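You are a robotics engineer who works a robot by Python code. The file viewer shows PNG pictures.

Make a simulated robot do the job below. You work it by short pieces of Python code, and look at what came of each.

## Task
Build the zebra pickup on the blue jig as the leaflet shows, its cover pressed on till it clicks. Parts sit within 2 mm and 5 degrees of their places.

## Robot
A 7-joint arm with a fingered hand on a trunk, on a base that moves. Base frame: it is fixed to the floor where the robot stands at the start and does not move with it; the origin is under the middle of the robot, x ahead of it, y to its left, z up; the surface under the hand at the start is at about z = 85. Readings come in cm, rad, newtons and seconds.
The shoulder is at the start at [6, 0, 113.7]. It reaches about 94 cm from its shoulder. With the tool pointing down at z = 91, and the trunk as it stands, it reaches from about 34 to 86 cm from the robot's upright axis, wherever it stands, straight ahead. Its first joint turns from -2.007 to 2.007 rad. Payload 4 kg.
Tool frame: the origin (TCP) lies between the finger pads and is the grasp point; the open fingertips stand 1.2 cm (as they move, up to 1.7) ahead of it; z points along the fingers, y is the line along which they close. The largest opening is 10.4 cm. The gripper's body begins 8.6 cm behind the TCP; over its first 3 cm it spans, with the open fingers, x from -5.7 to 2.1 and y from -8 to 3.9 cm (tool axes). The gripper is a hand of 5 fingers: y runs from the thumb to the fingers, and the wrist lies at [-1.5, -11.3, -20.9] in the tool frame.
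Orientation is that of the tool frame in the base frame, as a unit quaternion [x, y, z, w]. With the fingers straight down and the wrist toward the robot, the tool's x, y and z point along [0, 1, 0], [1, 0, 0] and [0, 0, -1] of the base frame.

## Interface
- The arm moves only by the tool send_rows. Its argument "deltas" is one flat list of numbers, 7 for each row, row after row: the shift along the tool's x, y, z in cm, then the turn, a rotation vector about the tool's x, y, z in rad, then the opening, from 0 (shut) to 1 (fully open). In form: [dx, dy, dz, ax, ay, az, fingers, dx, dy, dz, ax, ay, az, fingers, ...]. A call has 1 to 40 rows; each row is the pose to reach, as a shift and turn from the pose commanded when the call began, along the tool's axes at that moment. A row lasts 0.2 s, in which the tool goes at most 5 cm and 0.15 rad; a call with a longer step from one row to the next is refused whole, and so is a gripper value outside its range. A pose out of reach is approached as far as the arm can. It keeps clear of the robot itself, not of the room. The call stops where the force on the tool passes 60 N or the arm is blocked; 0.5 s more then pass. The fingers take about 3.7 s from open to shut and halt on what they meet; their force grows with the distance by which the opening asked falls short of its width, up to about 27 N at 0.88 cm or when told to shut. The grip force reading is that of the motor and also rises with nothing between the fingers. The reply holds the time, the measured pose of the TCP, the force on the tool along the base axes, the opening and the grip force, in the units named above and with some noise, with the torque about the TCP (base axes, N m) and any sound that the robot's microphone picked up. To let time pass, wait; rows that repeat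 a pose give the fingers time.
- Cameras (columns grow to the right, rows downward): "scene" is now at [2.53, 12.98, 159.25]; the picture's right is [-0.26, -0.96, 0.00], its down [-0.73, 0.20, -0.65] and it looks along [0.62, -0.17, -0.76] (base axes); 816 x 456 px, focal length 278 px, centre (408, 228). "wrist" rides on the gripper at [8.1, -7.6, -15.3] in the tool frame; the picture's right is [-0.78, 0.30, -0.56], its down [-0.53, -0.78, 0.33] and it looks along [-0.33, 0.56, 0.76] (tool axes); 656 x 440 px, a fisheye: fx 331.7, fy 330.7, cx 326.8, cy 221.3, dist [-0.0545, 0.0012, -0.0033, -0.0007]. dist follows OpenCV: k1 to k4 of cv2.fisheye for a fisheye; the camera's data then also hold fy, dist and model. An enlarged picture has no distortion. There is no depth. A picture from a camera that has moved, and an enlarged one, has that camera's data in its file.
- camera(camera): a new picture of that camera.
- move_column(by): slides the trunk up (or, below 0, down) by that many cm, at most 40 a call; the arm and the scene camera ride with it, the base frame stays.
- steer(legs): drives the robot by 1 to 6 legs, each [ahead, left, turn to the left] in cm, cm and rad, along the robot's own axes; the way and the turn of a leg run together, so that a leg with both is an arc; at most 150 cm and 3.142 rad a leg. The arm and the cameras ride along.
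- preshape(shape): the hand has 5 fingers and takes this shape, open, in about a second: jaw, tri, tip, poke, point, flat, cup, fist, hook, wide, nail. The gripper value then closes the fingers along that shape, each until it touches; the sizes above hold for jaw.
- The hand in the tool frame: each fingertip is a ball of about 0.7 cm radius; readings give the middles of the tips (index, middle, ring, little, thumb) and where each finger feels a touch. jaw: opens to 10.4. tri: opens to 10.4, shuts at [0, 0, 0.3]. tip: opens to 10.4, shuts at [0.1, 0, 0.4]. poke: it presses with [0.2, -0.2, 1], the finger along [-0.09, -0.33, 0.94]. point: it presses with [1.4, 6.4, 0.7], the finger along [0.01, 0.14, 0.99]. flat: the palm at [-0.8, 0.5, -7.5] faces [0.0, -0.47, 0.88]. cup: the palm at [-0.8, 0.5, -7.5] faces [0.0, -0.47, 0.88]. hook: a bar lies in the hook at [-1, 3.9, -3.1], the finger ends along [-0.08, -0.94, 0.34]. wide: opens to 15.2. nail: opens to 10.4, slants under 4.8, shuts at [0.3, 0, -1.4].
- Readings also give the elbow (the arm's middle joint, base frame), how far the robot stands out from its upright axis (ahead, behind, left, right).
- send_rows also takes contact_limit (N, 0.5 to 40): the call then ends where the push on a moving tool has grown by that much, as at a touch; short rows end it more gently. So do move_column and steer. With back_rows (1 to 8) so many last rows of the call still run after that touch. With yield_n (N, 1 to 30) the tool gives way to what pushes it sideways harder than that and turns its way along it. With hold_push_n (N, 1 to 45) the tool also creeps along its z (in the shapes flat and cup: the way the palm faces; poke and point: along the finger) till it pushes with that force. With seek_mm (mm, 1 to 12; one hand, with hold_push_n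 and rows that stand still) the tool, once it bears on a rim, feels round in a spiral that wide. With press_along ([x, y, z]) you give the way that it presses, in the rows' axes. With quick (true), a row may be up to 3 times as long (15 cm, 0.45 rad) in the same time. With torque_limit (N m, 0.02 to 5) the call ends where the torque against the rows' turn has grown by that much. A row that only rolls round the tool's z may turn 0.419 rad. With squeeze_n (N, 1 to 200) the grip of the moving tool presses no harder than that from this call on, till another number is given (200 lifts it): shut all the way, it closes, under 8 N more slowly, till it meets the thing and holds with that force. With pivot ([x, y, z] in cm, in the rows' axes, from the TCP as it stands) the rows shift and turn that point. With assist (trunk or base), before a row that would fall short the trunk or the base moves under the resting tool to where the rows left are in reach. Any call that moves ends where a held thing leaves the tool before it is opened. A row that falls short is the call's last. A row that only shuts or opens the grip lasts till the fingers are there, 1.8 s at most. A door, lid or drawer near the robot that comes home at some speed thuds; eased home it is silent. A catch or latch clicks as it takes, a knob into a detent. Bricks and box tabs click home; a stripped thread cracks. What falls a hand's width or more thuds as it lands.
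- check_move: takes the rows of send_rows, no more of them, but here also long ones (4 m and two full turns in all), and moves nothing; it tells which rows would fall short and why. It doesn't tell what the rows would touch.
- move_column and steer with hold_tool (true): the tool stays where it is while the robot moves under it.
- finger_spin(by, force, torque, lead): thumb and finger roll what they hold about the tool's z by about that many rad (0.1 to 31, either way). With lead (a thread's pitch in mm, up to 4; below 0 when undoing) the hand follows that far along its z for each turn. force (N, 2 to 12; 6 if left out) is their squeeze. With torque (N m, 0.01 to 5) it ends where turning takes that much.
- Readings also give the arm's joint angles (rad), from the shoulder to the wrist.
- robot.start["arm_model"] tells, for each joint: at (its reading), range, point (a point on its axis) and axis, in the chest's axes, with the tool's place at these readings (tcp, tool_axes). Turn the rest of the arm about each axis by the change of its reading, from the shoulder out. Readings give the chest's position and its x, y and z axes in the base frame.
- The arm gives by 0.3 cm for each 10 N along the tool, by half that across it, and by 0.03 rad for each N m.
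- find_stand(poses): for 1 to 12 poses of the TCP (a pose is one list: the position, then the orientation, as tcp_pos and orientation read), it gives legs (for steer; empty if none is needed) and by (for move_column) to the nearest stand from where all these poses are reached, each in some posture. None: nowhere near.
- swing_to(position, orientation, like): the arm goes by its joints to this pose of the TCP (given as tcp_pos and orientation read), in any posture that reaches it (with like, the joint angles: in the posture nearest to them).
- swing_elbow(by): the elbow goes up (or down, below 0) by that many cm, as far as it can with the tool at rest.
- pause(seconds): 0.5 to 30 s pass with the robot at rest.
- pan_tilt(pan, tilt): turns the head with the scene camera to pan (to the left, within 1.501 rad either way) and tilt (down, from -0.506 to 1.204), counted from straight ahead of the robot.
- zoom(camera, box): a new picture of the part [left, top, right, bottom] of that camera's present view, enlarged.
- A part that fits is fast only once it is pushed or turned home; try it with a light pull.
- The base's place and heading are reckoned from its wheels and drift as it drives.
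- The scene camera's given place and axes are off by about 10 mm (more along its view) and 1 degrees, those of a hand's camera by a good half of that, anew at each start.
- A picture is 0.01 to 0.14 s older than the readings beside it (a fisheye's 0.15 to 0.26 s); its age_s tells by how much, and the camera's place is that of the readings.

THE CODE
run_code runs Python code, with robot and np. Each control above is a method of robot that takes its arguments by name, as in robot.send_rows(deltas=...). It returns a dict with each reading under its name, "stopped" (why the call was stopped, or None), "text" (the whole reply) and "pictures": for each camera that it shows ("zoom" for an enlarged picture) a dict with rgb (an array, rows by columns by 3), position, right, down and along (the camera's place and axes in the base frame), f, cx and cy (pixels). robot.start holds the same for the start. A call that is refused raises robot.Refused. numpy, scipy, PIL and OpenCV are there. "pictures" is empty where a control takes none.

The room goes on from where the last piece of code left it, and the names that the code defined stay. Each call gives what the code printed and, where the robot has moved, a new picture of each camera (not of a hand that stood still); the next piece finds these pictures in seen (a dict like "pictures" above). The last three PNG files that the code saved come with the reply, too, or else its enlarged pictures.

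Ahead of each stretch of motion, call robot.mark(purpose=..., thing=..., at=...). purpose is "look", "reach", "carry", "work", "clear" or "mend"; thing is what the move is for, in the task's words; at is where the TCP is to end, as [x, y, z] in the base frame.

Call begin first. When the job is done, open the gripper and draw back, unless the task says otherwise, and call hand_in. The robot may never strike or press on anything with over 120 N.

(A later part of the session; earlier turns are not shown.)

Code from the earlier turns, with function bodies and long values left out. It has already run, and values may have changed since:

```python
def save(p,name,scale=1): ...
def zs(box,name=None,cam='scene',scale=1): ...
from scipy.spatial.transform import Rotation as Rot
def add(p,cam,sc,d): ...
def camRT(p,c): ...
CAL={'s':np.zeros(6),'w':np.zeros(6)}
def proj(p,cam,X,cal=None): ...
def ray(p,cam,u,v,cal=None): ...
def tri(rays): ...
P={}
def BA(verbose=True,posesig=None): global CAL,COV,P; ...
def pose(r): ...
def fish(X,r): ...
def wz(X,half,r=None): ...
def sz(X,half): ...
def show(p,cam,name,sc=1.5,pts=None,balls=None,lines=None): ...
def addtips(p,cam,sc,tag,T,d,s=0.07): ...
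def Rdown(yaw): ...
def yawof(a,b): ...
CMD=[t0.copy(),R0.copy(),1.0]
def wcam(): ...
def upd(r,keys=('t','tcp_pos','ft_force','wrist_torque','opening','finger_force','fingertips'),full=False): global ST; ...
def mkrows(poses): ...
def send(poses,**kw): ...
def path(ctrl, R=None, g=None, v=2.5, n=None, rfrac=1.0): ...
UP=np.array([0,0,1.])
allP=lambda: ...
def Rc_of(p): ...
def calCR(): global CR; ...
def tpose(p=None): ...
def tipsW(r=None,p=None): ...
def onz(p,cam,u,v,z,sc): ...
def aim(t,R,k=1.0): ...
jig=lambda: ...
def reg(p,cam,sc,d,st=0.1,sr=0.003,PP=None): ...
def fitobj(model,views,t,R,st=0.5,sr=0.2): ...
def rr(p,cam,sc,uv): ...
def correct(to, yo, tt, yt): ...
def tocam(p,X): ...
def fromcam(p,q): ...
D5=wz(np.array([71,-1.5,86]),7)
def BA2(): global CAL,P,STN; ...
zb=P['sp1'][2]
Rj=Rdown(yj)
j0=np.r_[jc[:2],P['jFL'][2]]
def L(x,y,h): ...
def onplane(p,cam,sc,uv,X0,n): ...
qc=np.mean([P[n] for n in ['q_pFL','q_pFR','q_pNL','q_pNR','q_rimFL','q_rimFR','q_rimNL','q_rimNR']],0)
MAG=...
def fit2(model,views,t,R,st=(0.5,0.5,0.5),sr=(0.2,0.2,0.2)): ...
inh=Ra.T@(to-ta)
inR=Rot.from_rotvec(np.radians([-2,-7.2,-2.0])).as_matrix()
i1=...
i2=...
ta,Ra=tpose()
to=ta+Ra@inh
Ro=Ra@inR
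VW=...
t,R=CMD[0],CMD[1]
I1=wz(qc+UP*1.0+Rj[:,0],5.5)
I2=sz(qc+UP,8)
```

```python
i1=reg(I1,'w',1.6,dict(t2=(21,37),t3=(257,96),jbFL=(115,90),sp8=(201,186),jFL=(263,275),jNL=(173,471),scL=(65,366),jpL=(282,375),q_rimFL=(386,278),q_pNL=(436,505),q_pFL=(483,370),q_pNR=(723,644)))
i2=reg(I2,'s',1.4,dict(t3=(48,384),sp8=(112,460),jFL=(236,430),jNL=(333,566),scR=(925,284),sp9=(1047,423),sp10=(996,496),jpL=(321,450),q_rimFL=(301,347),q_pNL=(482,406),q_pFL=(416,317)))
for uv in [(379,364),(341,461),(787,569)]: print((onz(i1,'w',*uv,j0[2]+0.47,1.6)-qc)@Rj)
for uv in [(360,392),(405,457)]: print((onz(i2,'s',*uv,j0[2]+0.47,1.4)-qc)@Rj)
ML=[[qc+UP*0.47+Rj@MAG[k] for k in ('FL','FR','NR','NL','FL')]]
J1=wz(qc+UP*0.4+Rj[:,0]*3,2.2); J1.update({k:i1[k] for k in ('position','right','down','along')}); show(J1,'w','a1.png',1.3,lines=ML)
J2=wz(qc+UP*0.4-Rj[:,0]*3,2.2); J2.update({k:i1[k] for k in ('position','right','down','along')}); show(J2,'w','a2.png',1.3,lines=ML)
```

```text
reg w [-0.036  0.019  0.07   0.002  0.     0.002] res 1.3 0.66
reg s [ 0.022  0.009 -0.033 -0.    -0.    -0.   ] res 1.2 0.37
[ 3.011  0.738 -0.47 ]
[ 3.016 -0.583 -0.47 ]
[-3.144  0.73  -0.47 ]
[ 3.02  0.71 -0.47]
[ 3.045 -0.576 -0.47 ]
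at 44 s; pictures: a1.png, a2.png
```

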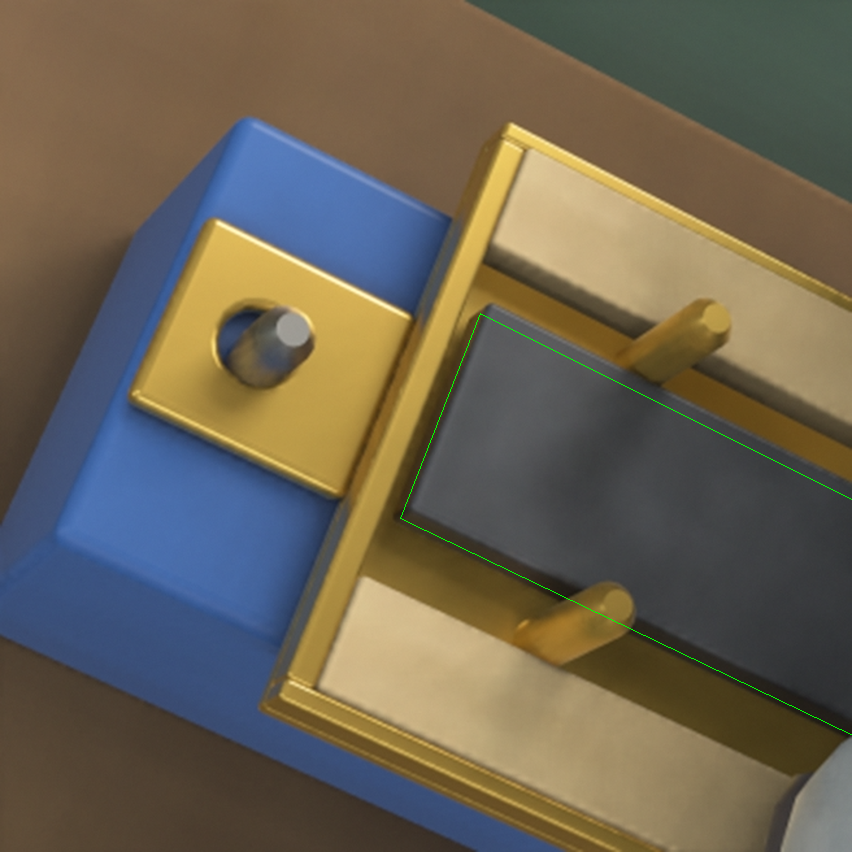

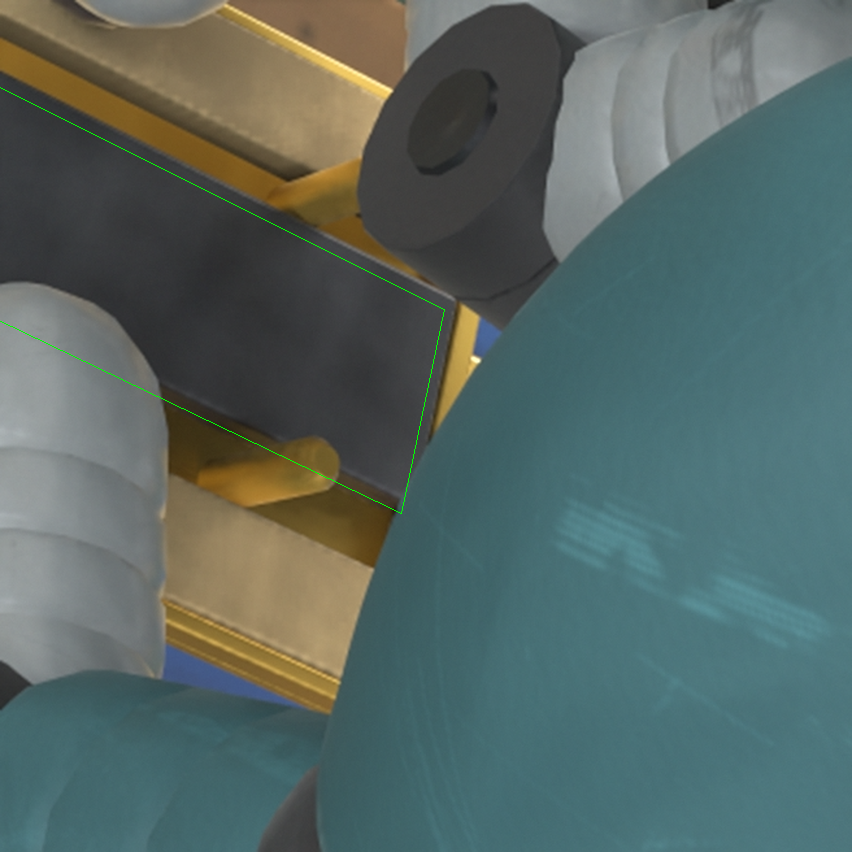

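```python
bc=np.mean([P[f'b{i}'] for i in range(1,7)],0); yb=yawof(P['b1'],P['b6']); Rb=Rdown(yb)
print(bc,np.degrees(yb),bc[2]-zb)
for uv in [(529,0),(1180,519)]: print('leaflet foot',(onz(D5,'w',*uv,85.0,1.8)-bc)@Rb)
for uv in [(469,153),(419,232),(753,364),(719,447),(388,147),(781,451)]: print('outline',(onz(D5,'w',*uv,bc[2]-0.03,1.8)-bc)@Rb)
h=bc+UP*3.2
mid=CMD[0]+np.array([4,1,5.5])
robot.mark(purpose='clear',thing='magnet',at=[float(x) for x in mid])
r=send(path([CMD[0]+UP*4.5,mid],Rb,0.3,v=1.6))
robot.mark(purpose='reach',thing='black bobbin',at=[float(x) for x in bc+UP*0.2])
upd(robot.preshape(shape='tri')); CMD[2]=1.0
Rg=Rb@Rot.from_rotvec([np.radians(-2.5),0,0]).as_matrix()
r=send(path([h+UP*4.5-Rb[:,1]*2,h],Rg,0.29,n=14))
print(h,tpose()); T=tipsW(); print((T-bc)@Rb)
K1=wz(bc,5.5); show(K1,'w','a1.png',1.6,balls=T[[0,1,4]],pts=[P[n] for n in P if n[0]=='b' or n[:2]=='sp'])
K2=sz(qc+UP,8); show(K2,'s','a2.png',1.6)
```

```text
[73.776  1.533 86.641] 15.58431752689947 1.0446454768091797
leaflet foot [2.536 5.736 1.641]
leaflet foot [-11.217   5.556   1.641]
outline [2.313 0.946 0.03 ]
outline [ 2.351 -0.671  0.03 ]
outline [-2.429  0.943  0.03 ]
outline [-2.449 -0.663  0.03 ]
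outline [3.213 0.188 0.03 ]
outline [-3.299 -0.062  0.03 ]
{'stopped': None, 't': 45.6, 'tcp_pos': [57.84, -2.45, 93.81], 'ft_force': [0.2, 0.2, 0.9], 'wrist_torque': [0.0, 0.0, 0.05], 'opening': 3.05, 'finger_force': 0.0, 'fingertips': [[0.17, 2.25, -1.41], [-0.86, -0.37, -4.72], [-2.5, -0.63, -5.63], [-3.59, -0.96, -6.19], [0.18, -2.35, -1.53]], "joints allow a turn about the tool's z of": [3.665, -3.142]}
{'stopped': None, 't': 46.5, 'tcp_pos': [57.83, -2.44, 93.79], 'ft_force': [-0.8, 0.3, -1.0], 'wrist_torque': [0.0, 0.0, -0.01], 'opening': 9.6, 'finger_force': 0.1, 'fingertips': [[0.82, 5.35, 0.52], [-1.04, 5.5, 0.44], [-2.5, -0.63, -5.63], [-3.59, -0.96, -6.19], [0.09, -5.77, 0.25]]}
{'stopped': None, 't': 50.2, 'tcp_pos': [73.81, 1.6, 89.85], 'ft_force': [-0.6, 0.2, 0.5], 'wrist_torque': [-0.02, -0.01, -0.01], 'opening': 3.52, 'finger_force': 2.0, 'fingertips': [[0.88, 2.23, 0.45], [-0.94, 2.15, 0.44], [-2.46, -0.71, -5.55], [-3.72, -0.84, -6.17], [0.03, -2.84, 0.32]], "joints allow a turn about the tool's z of": [2.094, -1.222]}
[73.776  1.533 89.841] (array([73.663,  1.609, 89.844]), array([[-0.269,  0.962,  0.042],
       [ 0.963,  0.269,  0.012],
       [ 0.   ,  0.043, -0.999]]))
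[[ 0.985  2.159 -2.85 ]
 [-0.835  2.08  -2.856]
 [-2.358 -1.036 -8.716]
 [-3.618 -1.192 -9.33 ]
 [ 0.132 -2.911 -2.76 ]]
at 50 s; pictures: scene, wrist, a1.png, a2.png
```

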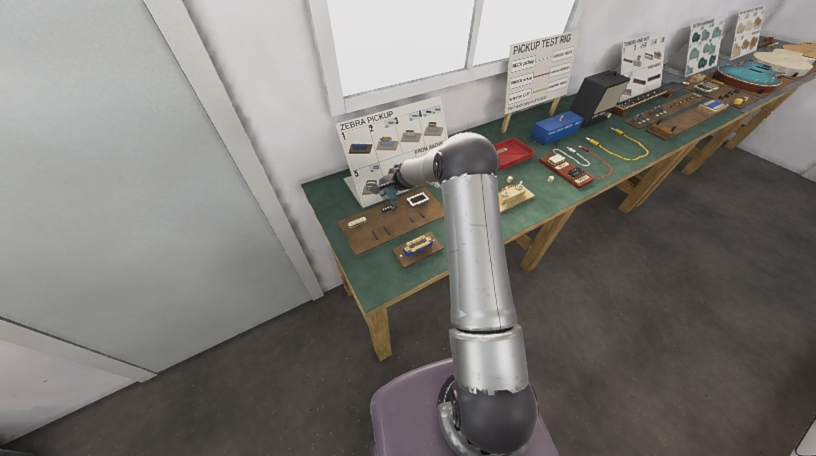

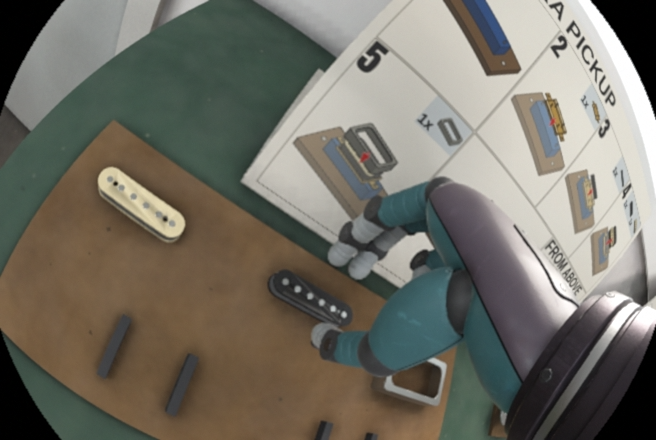

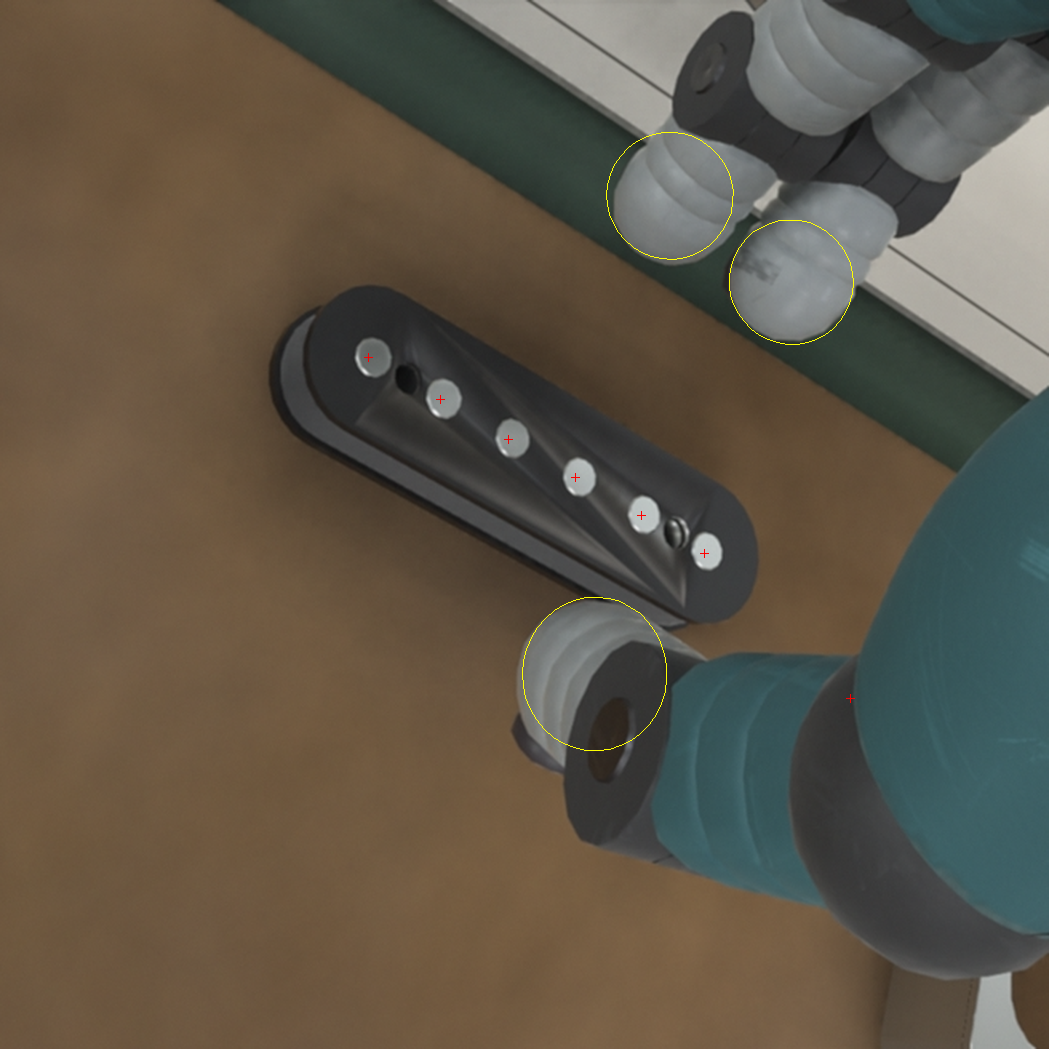

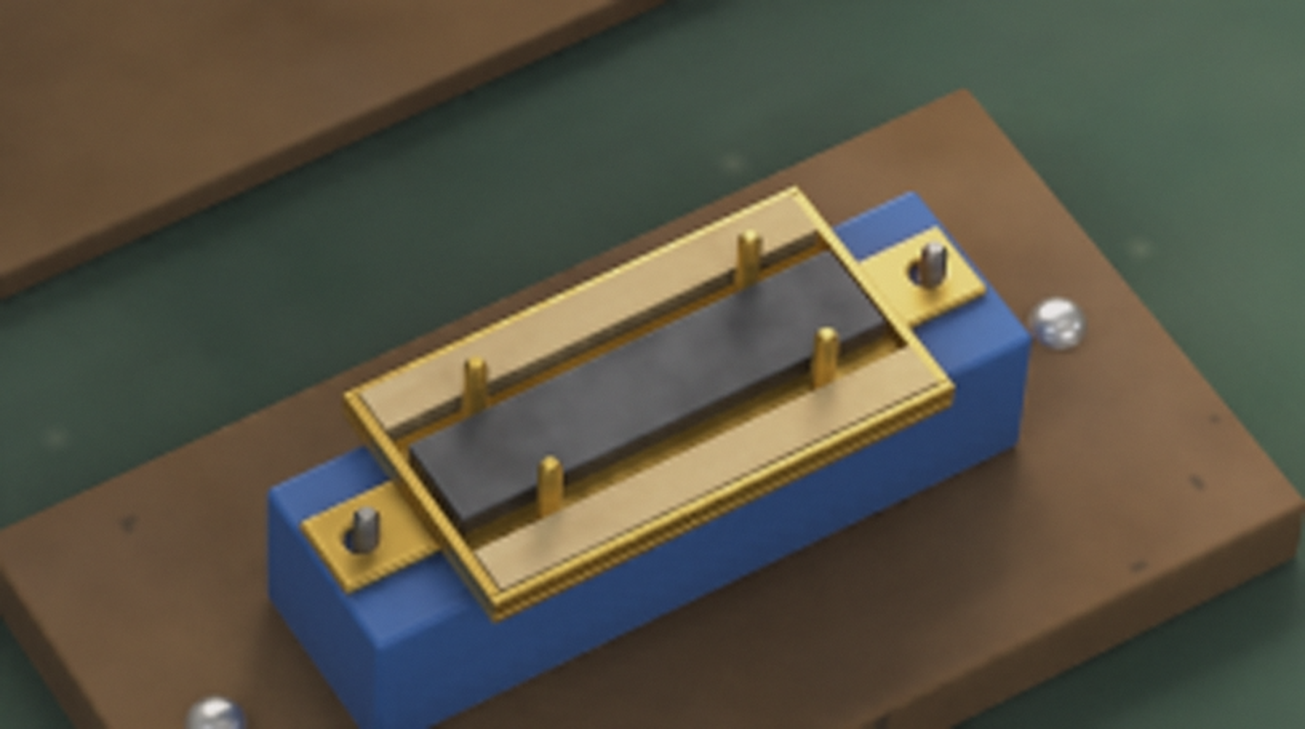

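```python
k1=reg(K1,'w',1.6,dict(b1=(373,357),b2=(444,398),b3=(512,438),b4=(579,477),b5=(644,514),b6=(707,551)))
t=CMD[0]+Rb@np.array([-0.11,0.17,2.93]); R=CMD[1]
r=send(path([t+UP*1.5,t],R,0.27,n=5),contact_limit=5)
T=tipsW(); print((T-bc)@Rb)
K3=wz(bc,5); show(K3,'w','a1.png',1.4,balls=T[[0,1,4]],pts=[P[f'b{i}'] for i in range(1,7)])
if not r['stopped'] and abs(np.mean((T[[0,1,4]]-bc)@Rb,0)[2]-0.1)<0.15:
    r=send([(CMD[0],CMD[1],0.05)],squeeze_n=8)
    T=tipsW(); print((T-bc)@Rb)
    K4=wz(bc,5); show(K4,'w','a2.png',1.6,pts=[P[f'b{i}'] for i in range(1,7)])
```

```text
reg w [-0.046  0.03   0.023 -0.     0.    -0.   ] res 0.6 0.3
{'stopped': None, 't': 51.8, 'tcp_pos': [73.94, 1.58, 86.94], 'ft_force': [-1.1, -0.8, 0.6], 'wrist_torque': [-0.04, 0.01, -0.03], 'opening': 2.95, 'finger_force': 0.0, 'fingertips': [[0.92, 2.04, 0.38], [-0.95, 2.08, 0.31], [-2.46, -0.71, -5.55], [-3.72, -0.84, -6.17], [-0.11, -2.16, 0.37]], 'touch': [None, None, None, None, [0.43, -2.6, 1.27]], "joints allow a turn about the tool's z of": [2.094, -1.222]}
[[ 0.816  2.297 -0.036]
 [-1.054  2.334 -0.104]
 [-2.576 -0.717 -5.829]
 [-3.837 -0.875 -6.44 ]
 [-0.214 -1.899  0.146]]
{'stopped': None, 't': 53.0, 'tcp_pos': [73.89, 1.6, 86.89], 'ft_force': [-0.7, 0.7, 0.8], 'mean force': [-0.02, 0.02, 0.51], 'wrist_torque': [0.01, -0.01, 0.01], 'opening': 1.49, 'finger_force': 7.9, 'fingertips': [[0.79, 1.39, 0.41], [-0.93, 1.45, 0.3], [-2.52, -0.69, -6.05], [-3.61, -0.76, -6.66], [0.01, -1.39, 0.34]], 'touch': [[0.87, 0.88, 0.4], [-0.86, 0.94, 0.32], None, None, [0.06, -0.85, 0.27]], "joints allow a turn about the tool's z of": [2.094, -1.222]}
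[[ 0.833  1.437  0.104]
 [-0.887  1.492 -0.007]
 [-2.482 -0.919 -6.258]
 [-3.573 -1.015 -6.863]
 [ 0.053 -1.344  0.155]]
at 53 s; pictures: scene, wrist, a1.png, a2.png
```

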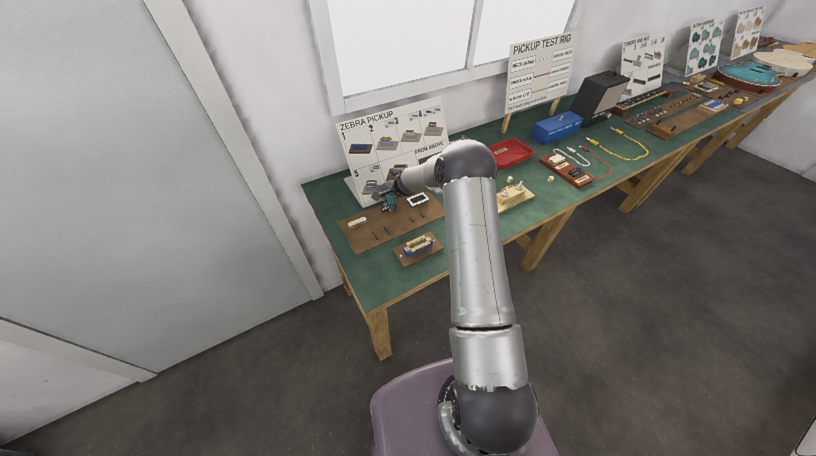

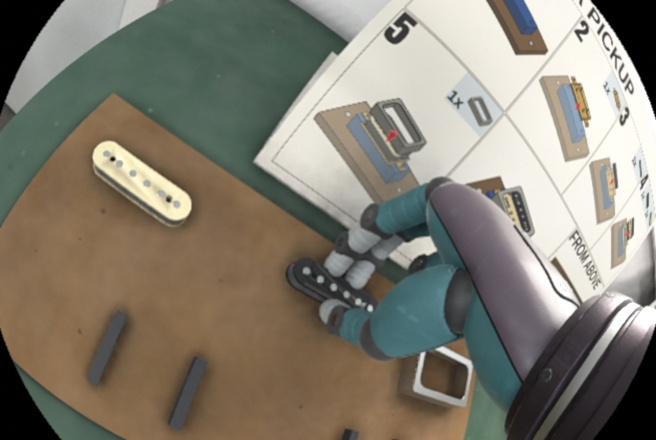

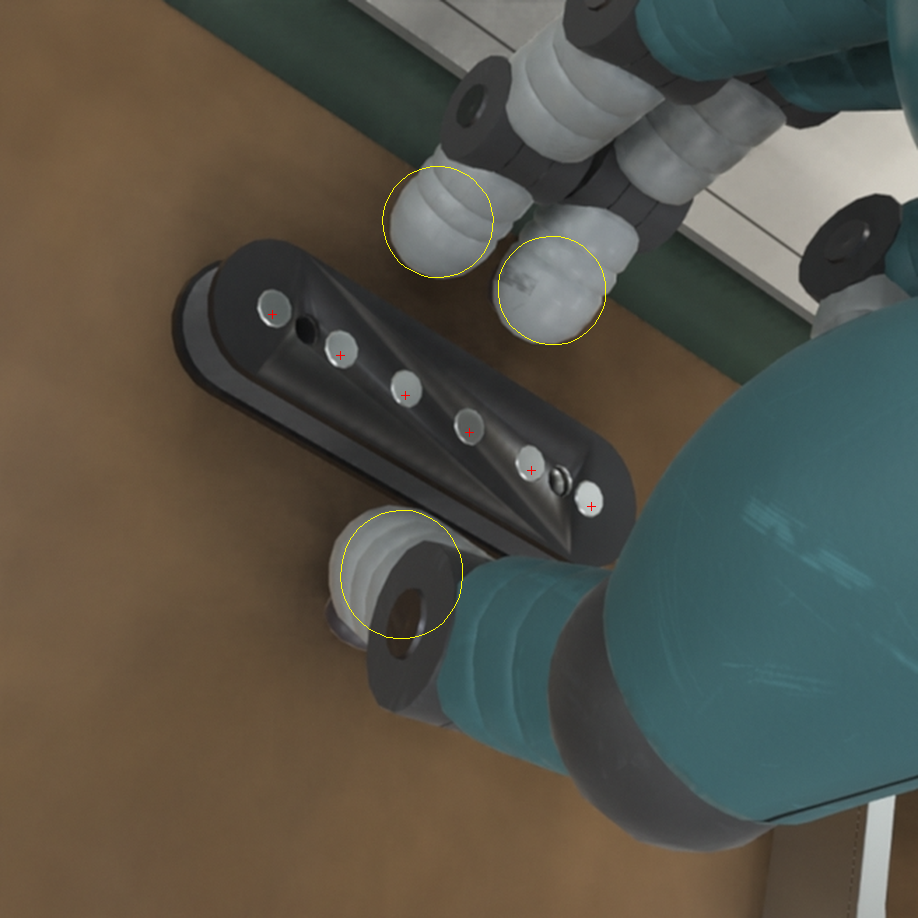

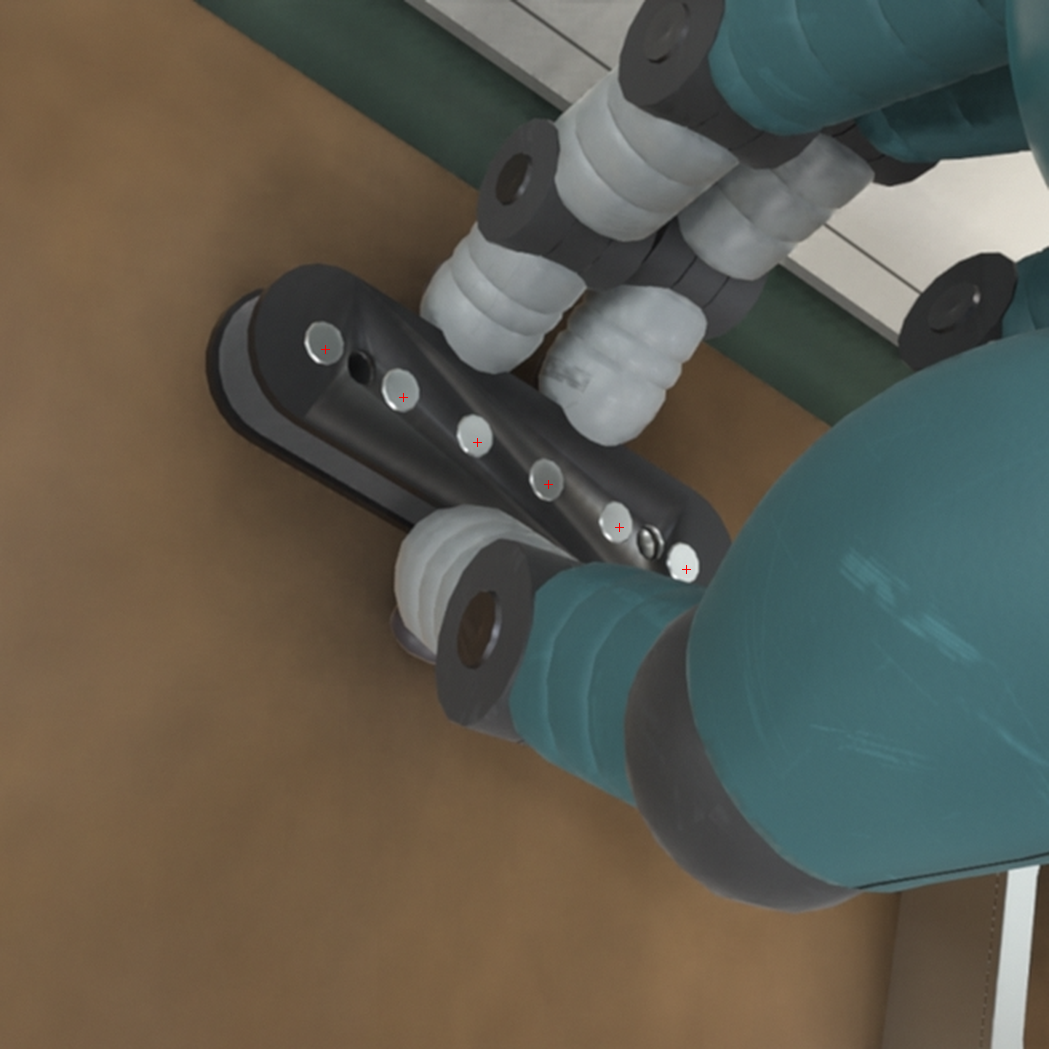

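```python
sp=(np.linalg.norm(P['b1']-P['b6'])+np.linalg.norm(P['c1']-P['c6']))/10; print(sp)
BOB={str(i+1):np.array([(2.5-i)*sp,0,0]) for i in range(6)}
ta,Ra=tpose()
uvK=[(324,343),(400,390),(475,436),(547,480),(616,522),(684,562)]
X=np.array([onz(K4,'w',*uv,bc[2],1.6) for uv in uvK]); print(np.linalg.norm(X[0]-X[5])/5)
inh=Ra.T@(X.mean(0)-ta); inR=Ra.T@Rdown(yawof(X[0],X[5])); print(inh,np.degrees(Rot.from_matrix(inR).as_rotvec()))
fc=(P['q_pFL']+P['q_pFR'])/2; yq=yawof(P['q_pFL']+P['q_pNL'],P['q_pFR']+P['q_pNR']); Rq=Rdown(yq); print(np.degrees(yq))
HB=bc[2]-zb
R=Rq@inR.T; g=fc+UP*(HB+0.6)-R@inh
t,R=aim(g,R,0.6)
robot.mark(purpose='carry',thing='black bobbin',at=[float(x) for x in g-UP*1.45])
r=send(path([CMD[0]+UP*7,t+UP*3,t],R,v=1.8))
ta,Ra=tpose(); print(g,ta); to=ta+Ra@inh; Ro=Ra@inR
I1=wz(fc+Rj[:,0],5.5); show(I1,'w','a1.png',1.8,pts=[to+Ro@v for v in BOB.values()])
I2=sz(qc+UP,8); show(I2,'s','a2.png',1.6)
```

```text
0.9980829100812623
0.9953006882251916
[0.008 0.009 0.245] [ 2.466 -0.041 -0.123]
15.3654529135491
{'stopped': None, 't': 56.1, 'tcp_pos': [54.54, -3.23, 91.66], 'ft_force': [0.3, 1.2, -0.6], 'wrist_torque': [0.03, -0.02, 0.01], 'opening': 1.49, 'finger_force': 8.1, 'fingertips': [[0.79, 1.39, 0.41], [-0.93, 1.45, 0.3], [-2.45, -0.45, -6.52], [-3.71, -0.49, -7.12], [0.01, -1.39, 0.34]], 'touch': [[0.8, 0.92, 0.46], [-0.89, 0.85, 0.29], None, None, [0.0, -0.86, 0.34]], "joints allow a turn about the tool's z of": [6.283, -3.316]}
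[54.386 -3.266 91.679] [54.557 -3.217 91.833]
at 56 s; pictures: scene, wrist, a1.png, a2.png
```

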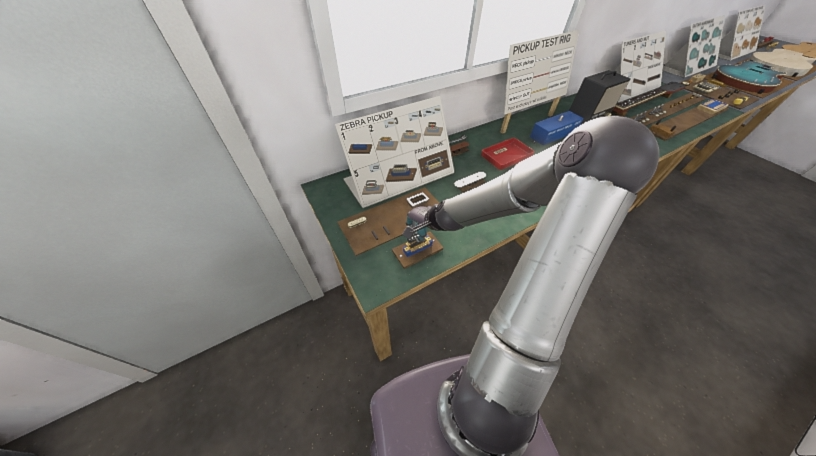

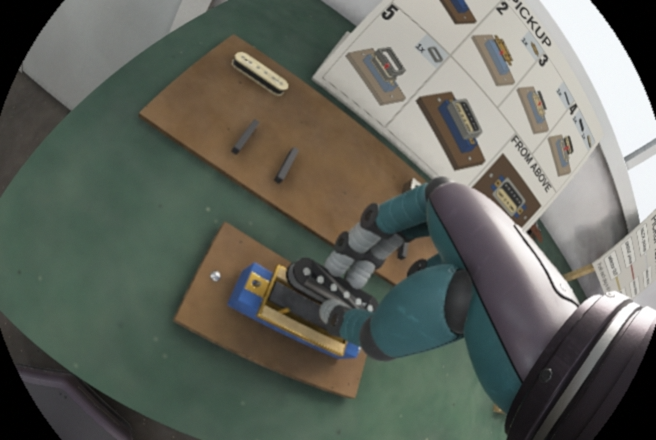

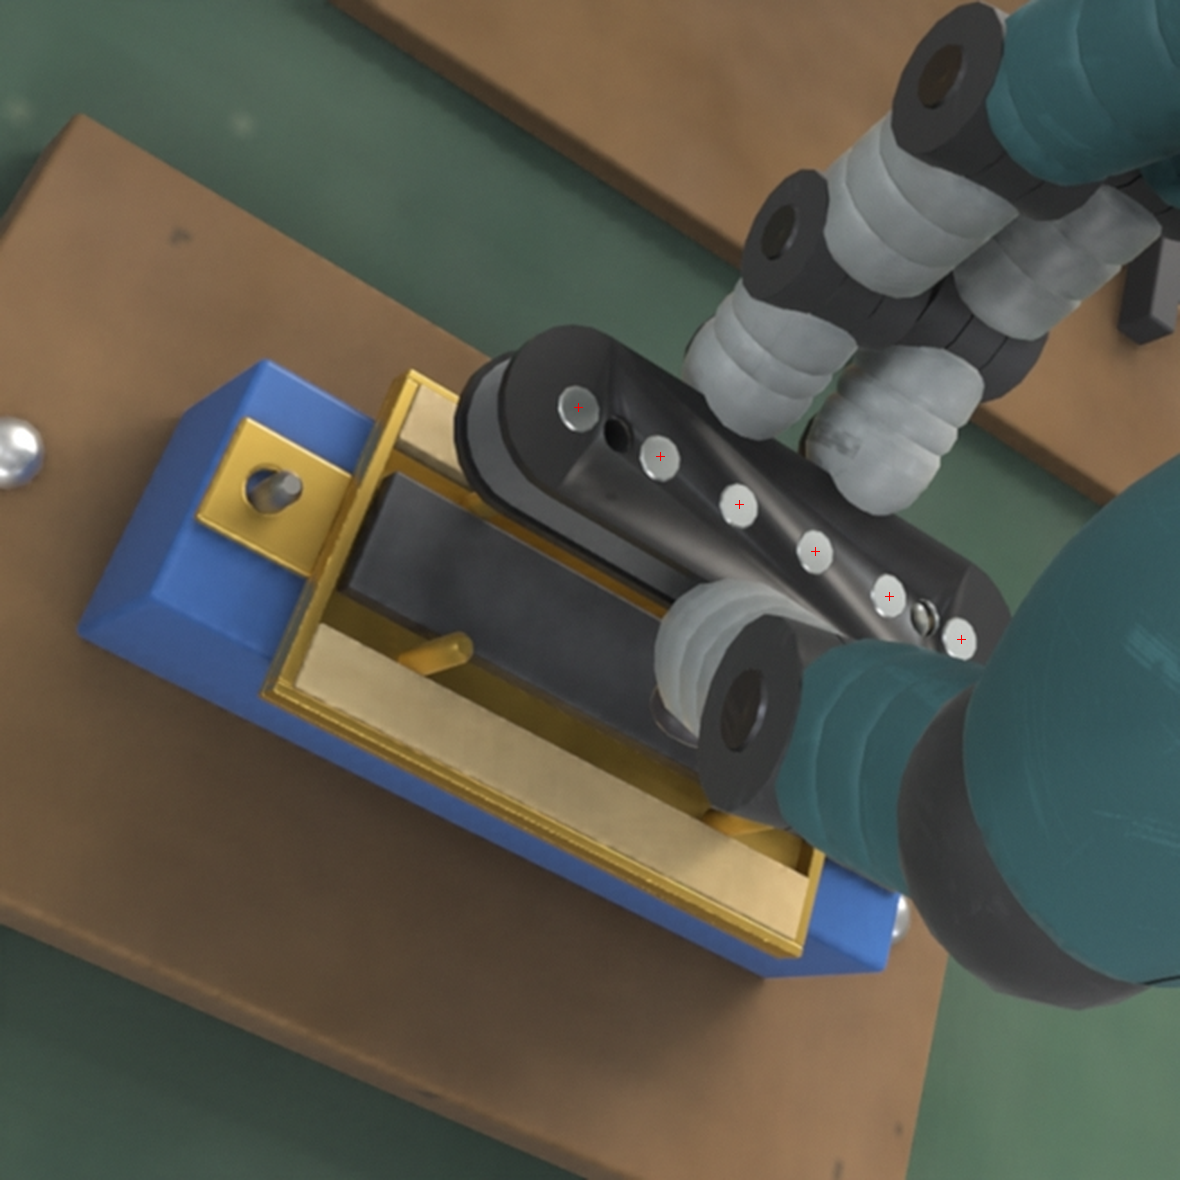

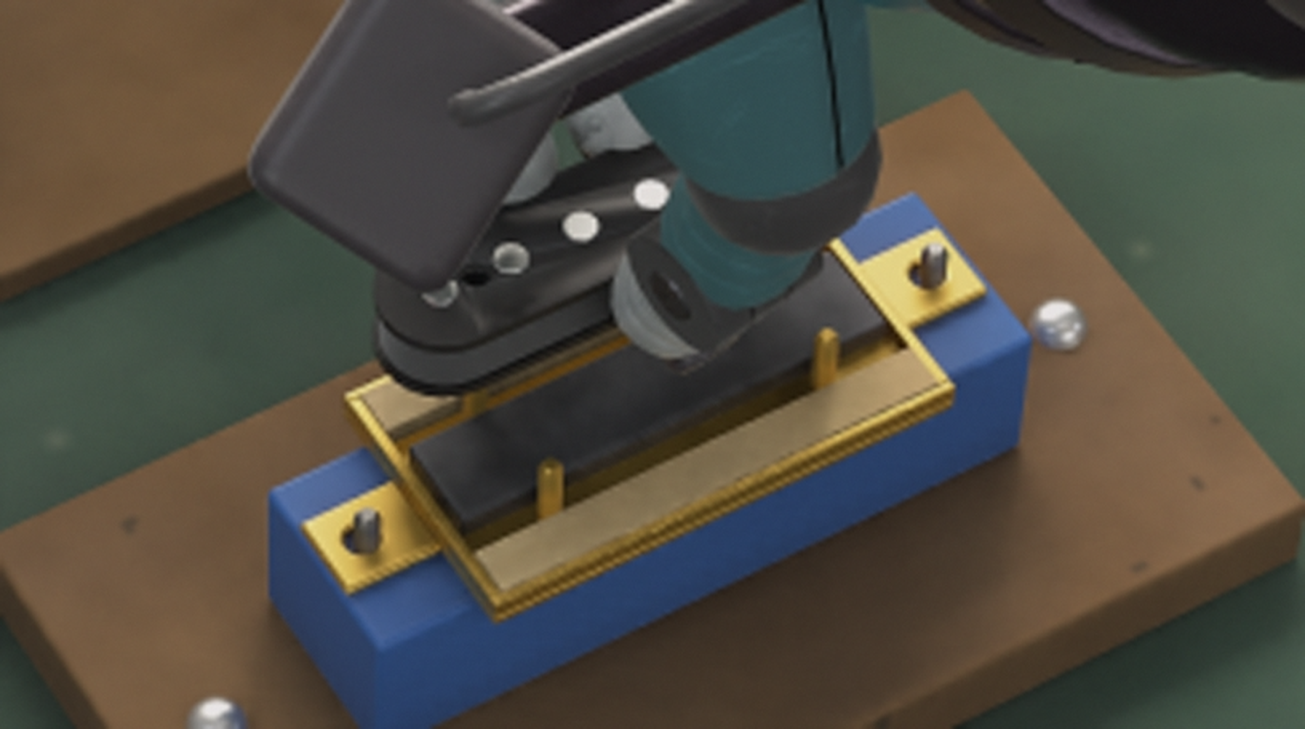

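```python
i1=reg(I1,'w',1.8,dict(t3=(242,123),jbFL=(82,114),sp8=(180,237),jFL=(266,359),jNL=(154,595),jpL=(292,485),q_rimFL=(413,369),q_pNL=(464,646),q_rimNR=(803,952),jNR=(886,970),sp9=(899,1130),sp10=(839,1170)) if False else dict(t3=(242,123),jbFL=(82,114),sp8=(180,237),jFL=(266,359),jNL=(154,595),jpL=(292,485),q_rimFL=(413,369),q_pNL=(464,646),q_rimNR=(803,952),jNR=(886,970),sp9=(839,1170)))
i2=reg(I2,'s',1.6,dict(t3=(56,438),sp8=(129,525),jFL=(271,492),jNL=(382,647),jNR=(1032,336),jFR=(912,192),scR=(1058,324),sp9=(1197,483),sp10=(1139,567),jpL=(368,513),jpR=(935,247),q_rimFL=(345,396),q_pNL=(551,464),q_pNR=(827,333)))
def carryover(p0,p1,to,Ro):
    A,a=camRT(p0,CAL['w']); B,b=camRT(p1,CAL['w']); D=B@A.T; return D@(to-a)+b,D@Ro
def rel(t,R,c): print('bottom centre',(t+R[:,2]*HB-c)@Rq,'deg',np.degrees(Rot.from_matrix(Rq.T@R).as_rotvec()))
t1,R1=carryover(I1,i1,to,Ro); rel(t1,R1,fc)
VW=[(i1,'w',1.8,2,[('1',(579,409)),('2',(660,458)),('3',(739,506)),('4',(815,552)),('5',(888,596)),('6',(960,639))]),(i2,'s',1.6,1,[('2',(511,259)),('3',(581,226)),('4',(651,194))])]
for V in (VW,VW[:1]):
    tq,Rq_=fit2(BOB,V,t1,R1,st=(0.1,0.1,0.08),sr=(0.005,0.01,0.03)); rel(tq,Rq_,fc)
```

```text
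reg w [-0.078  0.021  0.068 -0.001  0.001  0.   ] res 2.3 0.85
reg s [ 0.004  0.016 -0.011  0.     0.    -0.001] res 1.3 0.42
bottom centre [ 0.034  0.094 -0.815] deg [-0.169 -0.113  0.182]
fit [-0.071  0.057  0.139] deg [-0.    -0.307 -0.069] sd [0.024 0.023 0.042] [0.286 0.316 0.204] res [-1.2  0.9 -0.7  1.  -1.   0.3 -0.8  0.2 -0.1  0.6 -0.8  0.5 -0.4 -4.7 -0.2 -4.2 -0.4 -4.1]
bottom centre [-0.044  0.151 -0.676] deg [-0.168 -0.42   0.114]
fit [-0.019  0.011  0.037] deg [ 0.     0.304 -0.328] sd [0.032 0.03  0.055] [0.286 0.357 0.222] res [-0.5 -0.1  0.2  0.2 -0.  -0.2  0.  -0.3  0.6  0.2 -0.3  0.1]
bottom centre [ 0.021  0.105 -0.778] deg [-0.169  0.19  -0.147]
at 56 s; pictures: none, as the robot has not moved
```

```python
upd(robot.pause(seconds=0.5))
ta,Ra=tpose(); print(ta); to=ta+Ra@inh; Ro=Ra@inR
I1=wz(fc+Rj[:,0]*1.2,5.8); show(I1,'w','a1.png',1.8)
I2=sz(qc+UP,8); show(I2,'s','a2.png',1.6)
```

```text
{'stopped': None, 't': 56.6, 'tcp_pos': [54.55, -3.21, 91.68], 'ft_force': [-1.2, 0.8, -0.1], 'mean force': [0.0, -0.08, -0.58], 'wrist_torque': [0.0, 0.01, -0.01], 'opening': 1.49, 'finger_force': 8.2, 'fingertips': [[0.79, 1.39, 0.41], [-0.93, 1.45, 0.3], [-2.45, -0.45, -6.52], [-3.71, -0.49, -7.12], [0.01, -1.39, 0.34]], 'touch': [[0.72, 0.91, 0.35], [-0.82, 0.91, 0.33], None, None, [0.04, -0.87, 0.26]]}
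[54.569 -3.196 91.857]
at 57 s; pictures: scene, wrist, a1.png, a2.png
```

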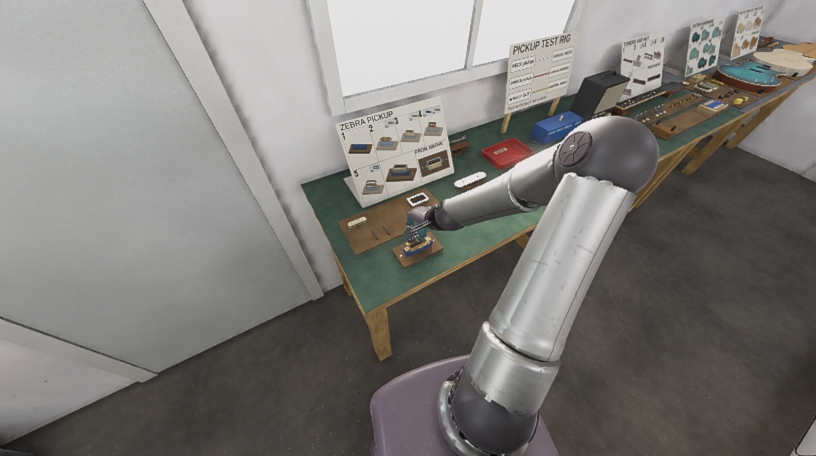

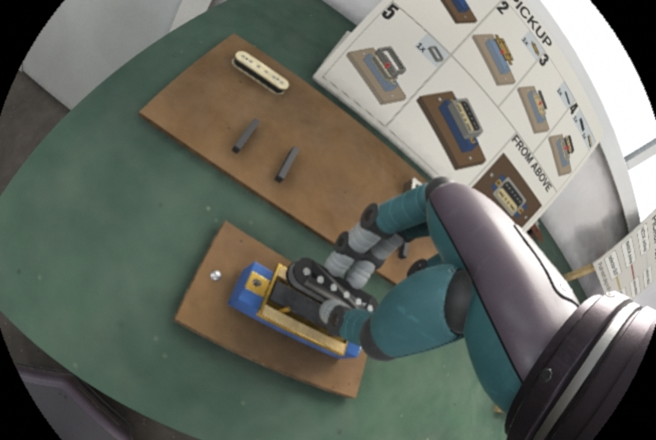

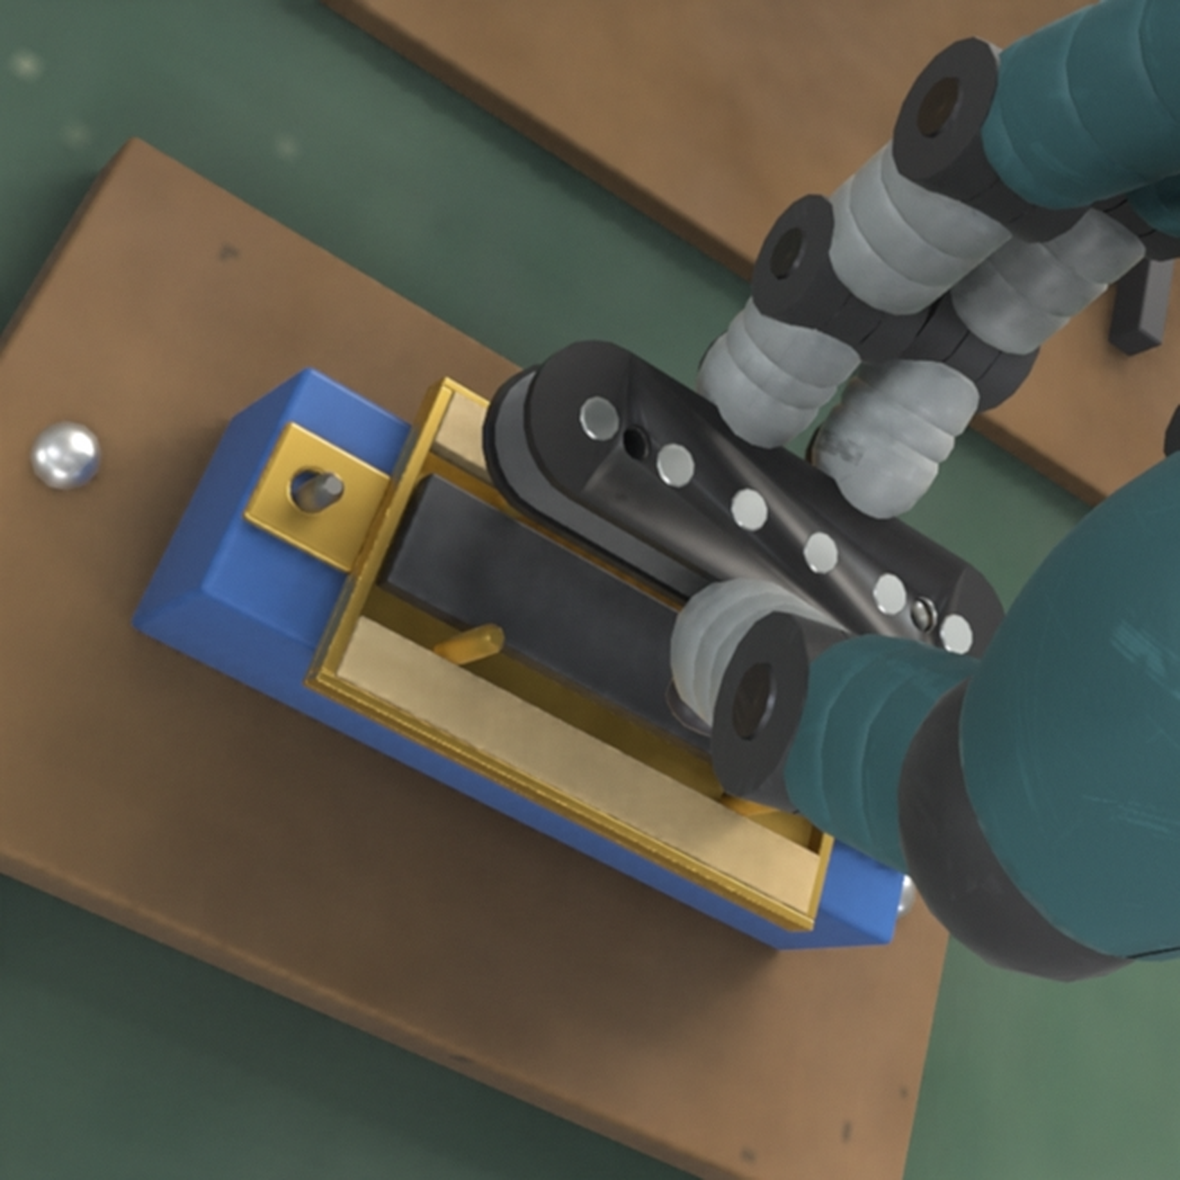

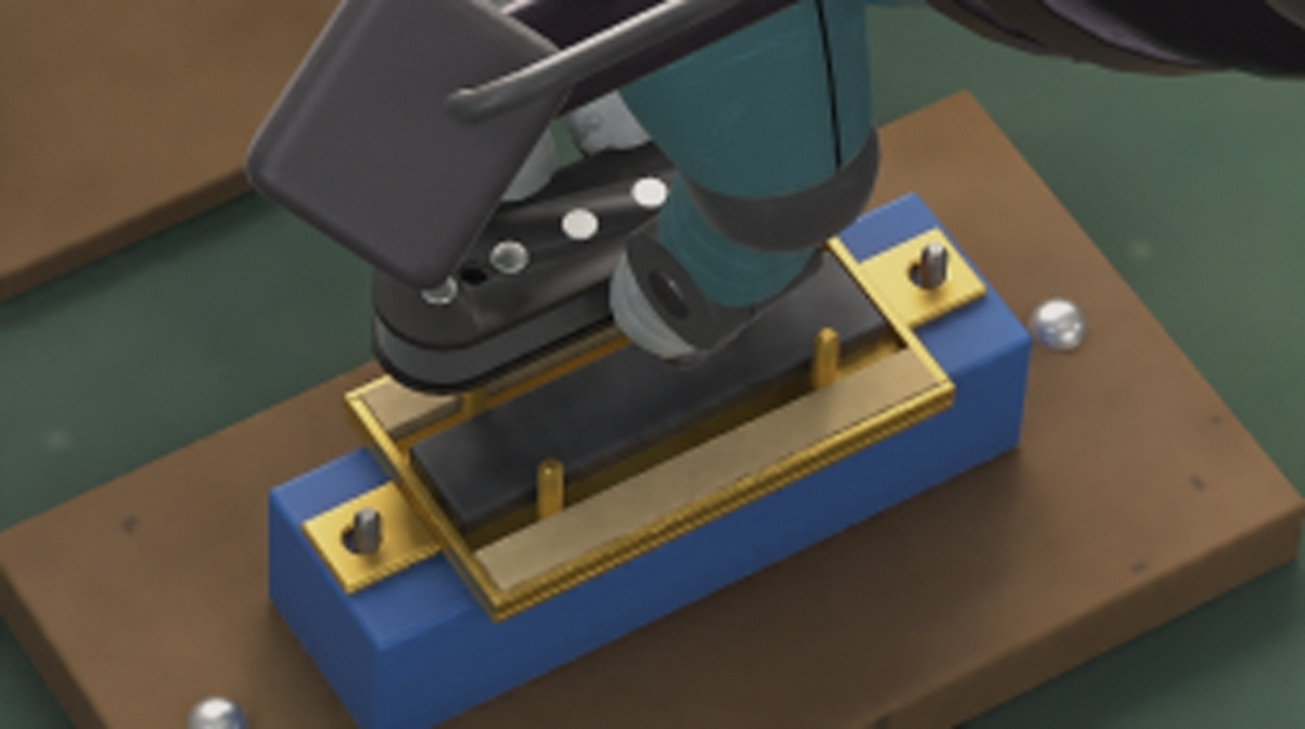

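```python
dW=dict(t2=(25,64),t3=(287,147),jbFL=(135,137),sp8=(228,253),jFL=(309,368),jNL=(204,589),scL=(66,456),jpL=(335,486),q_rimFL=(446,377),q_pNL=(495,636),q_rimNR=(813,926),jNR=(893,942),sp9=(847,1132),sp10=(748,1155))
dS=dict(t3=(56,438),sp8=(129,525),jFL=(271,492),jNL=(382,647),jNR=(1032,336),jFR=(912,192),scR=(1058,324),sp9=(1197,483),sp10=(1139,567),jpL=(368,513),jpR=(935,247),q_rimFL=(345,396),q_pNL=(551,464),q_pNR=(827,333))
i1=reg(I1,'w',1.8,dW); i2=reg(I2,'s',1.6,dS)
t1,R1=carryover(I1,i1,to,Ro); rel(t1,R1,fc)
VW=[(i1,'w',1.8,2,[('1',(600,418)),('2',(675,465)),('3',(749,509)),('4',(820,552)),('5',(889,594)),('6',(956,634))]),(i2,'s',1.6,1,[('2',(510,257)),('3',(580,224)),('4',(650,192))])]
for V in (VW,VW[:1]):
    tq,Rq_=fit2(BOB,V,t1,R1,st=(0.1,0.1,0.08),sr=(0.005,0.01,0.03)); rel(tq,Rq_,fc)
print({n:(proj(i1,'w',P[n])*1.8-.5-dW[n]).round(1) for n in dW})
```

```text
reg w [-0.086 -0.038 -0.072 -0.001  0.001  0.001] res 2.1 0.7
reg s [ 0.004  0.016 -0.011  0.    -0.    -0.   ] res 1.3 0.42
bottom centre [ 0.008  0.089 -0.694] deg [-0.166 -0.11   0.166]
fit [-0.014  0.014  0.038] deg [ 0.     0.334 -0.298] sd [0.024 0.024 0.043] [0.286 0.318 0.209] res [-1.2  0.2  0.4 -0.6  0.1  0.1  0.4  0.2  0.2 -0.2 -0.3  0.2  0.2 -0.8  0.3 -0.1  0.   0.2]
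bottom centre [-0.     0.103 -0.656] deg [-0.166  0.224 -0.132]
fit [-0.02   0.019  0.047] deg [ 0.     0.32  -0.273] sd [0.032 0.03  0.055] [0.286 0.362 0.229] res [-1.   0.2  0.5 -0.6  0.2  0.1  0.4  0.2  0.2 -0.1 -0.3  0.2]
bottom centre [-0.006  0.108 -0.647] deg [-0.166  0.21  -0.108]
{'t2': array([0.3, 1.1]), 't3': array([-0.2, -0.6]), 'jbFL': array([-0.4,  1.6]), 'sp8': array([-0.3, -1. ]), 'jFL': array([-0.5,  1.1]), 'jNL': array([0.9, 0.4]), 'scL': array([ 0.2, -1.4]), 'jpL': array([-0.9, -2.2]), 'q_rimFL': array([-0.5,  1. ]), 'q_pNL': array([-0.4, -0.6]), 'q_rimNR': array([2.7, 3.7]), 'jNR': array([0.2, 0.1]), 'sp9': array([-0.8, -2.1]), 'sp10': array([-0.7, -0.7])}
at 57 s; pictures: none, as the robot has not moved
```

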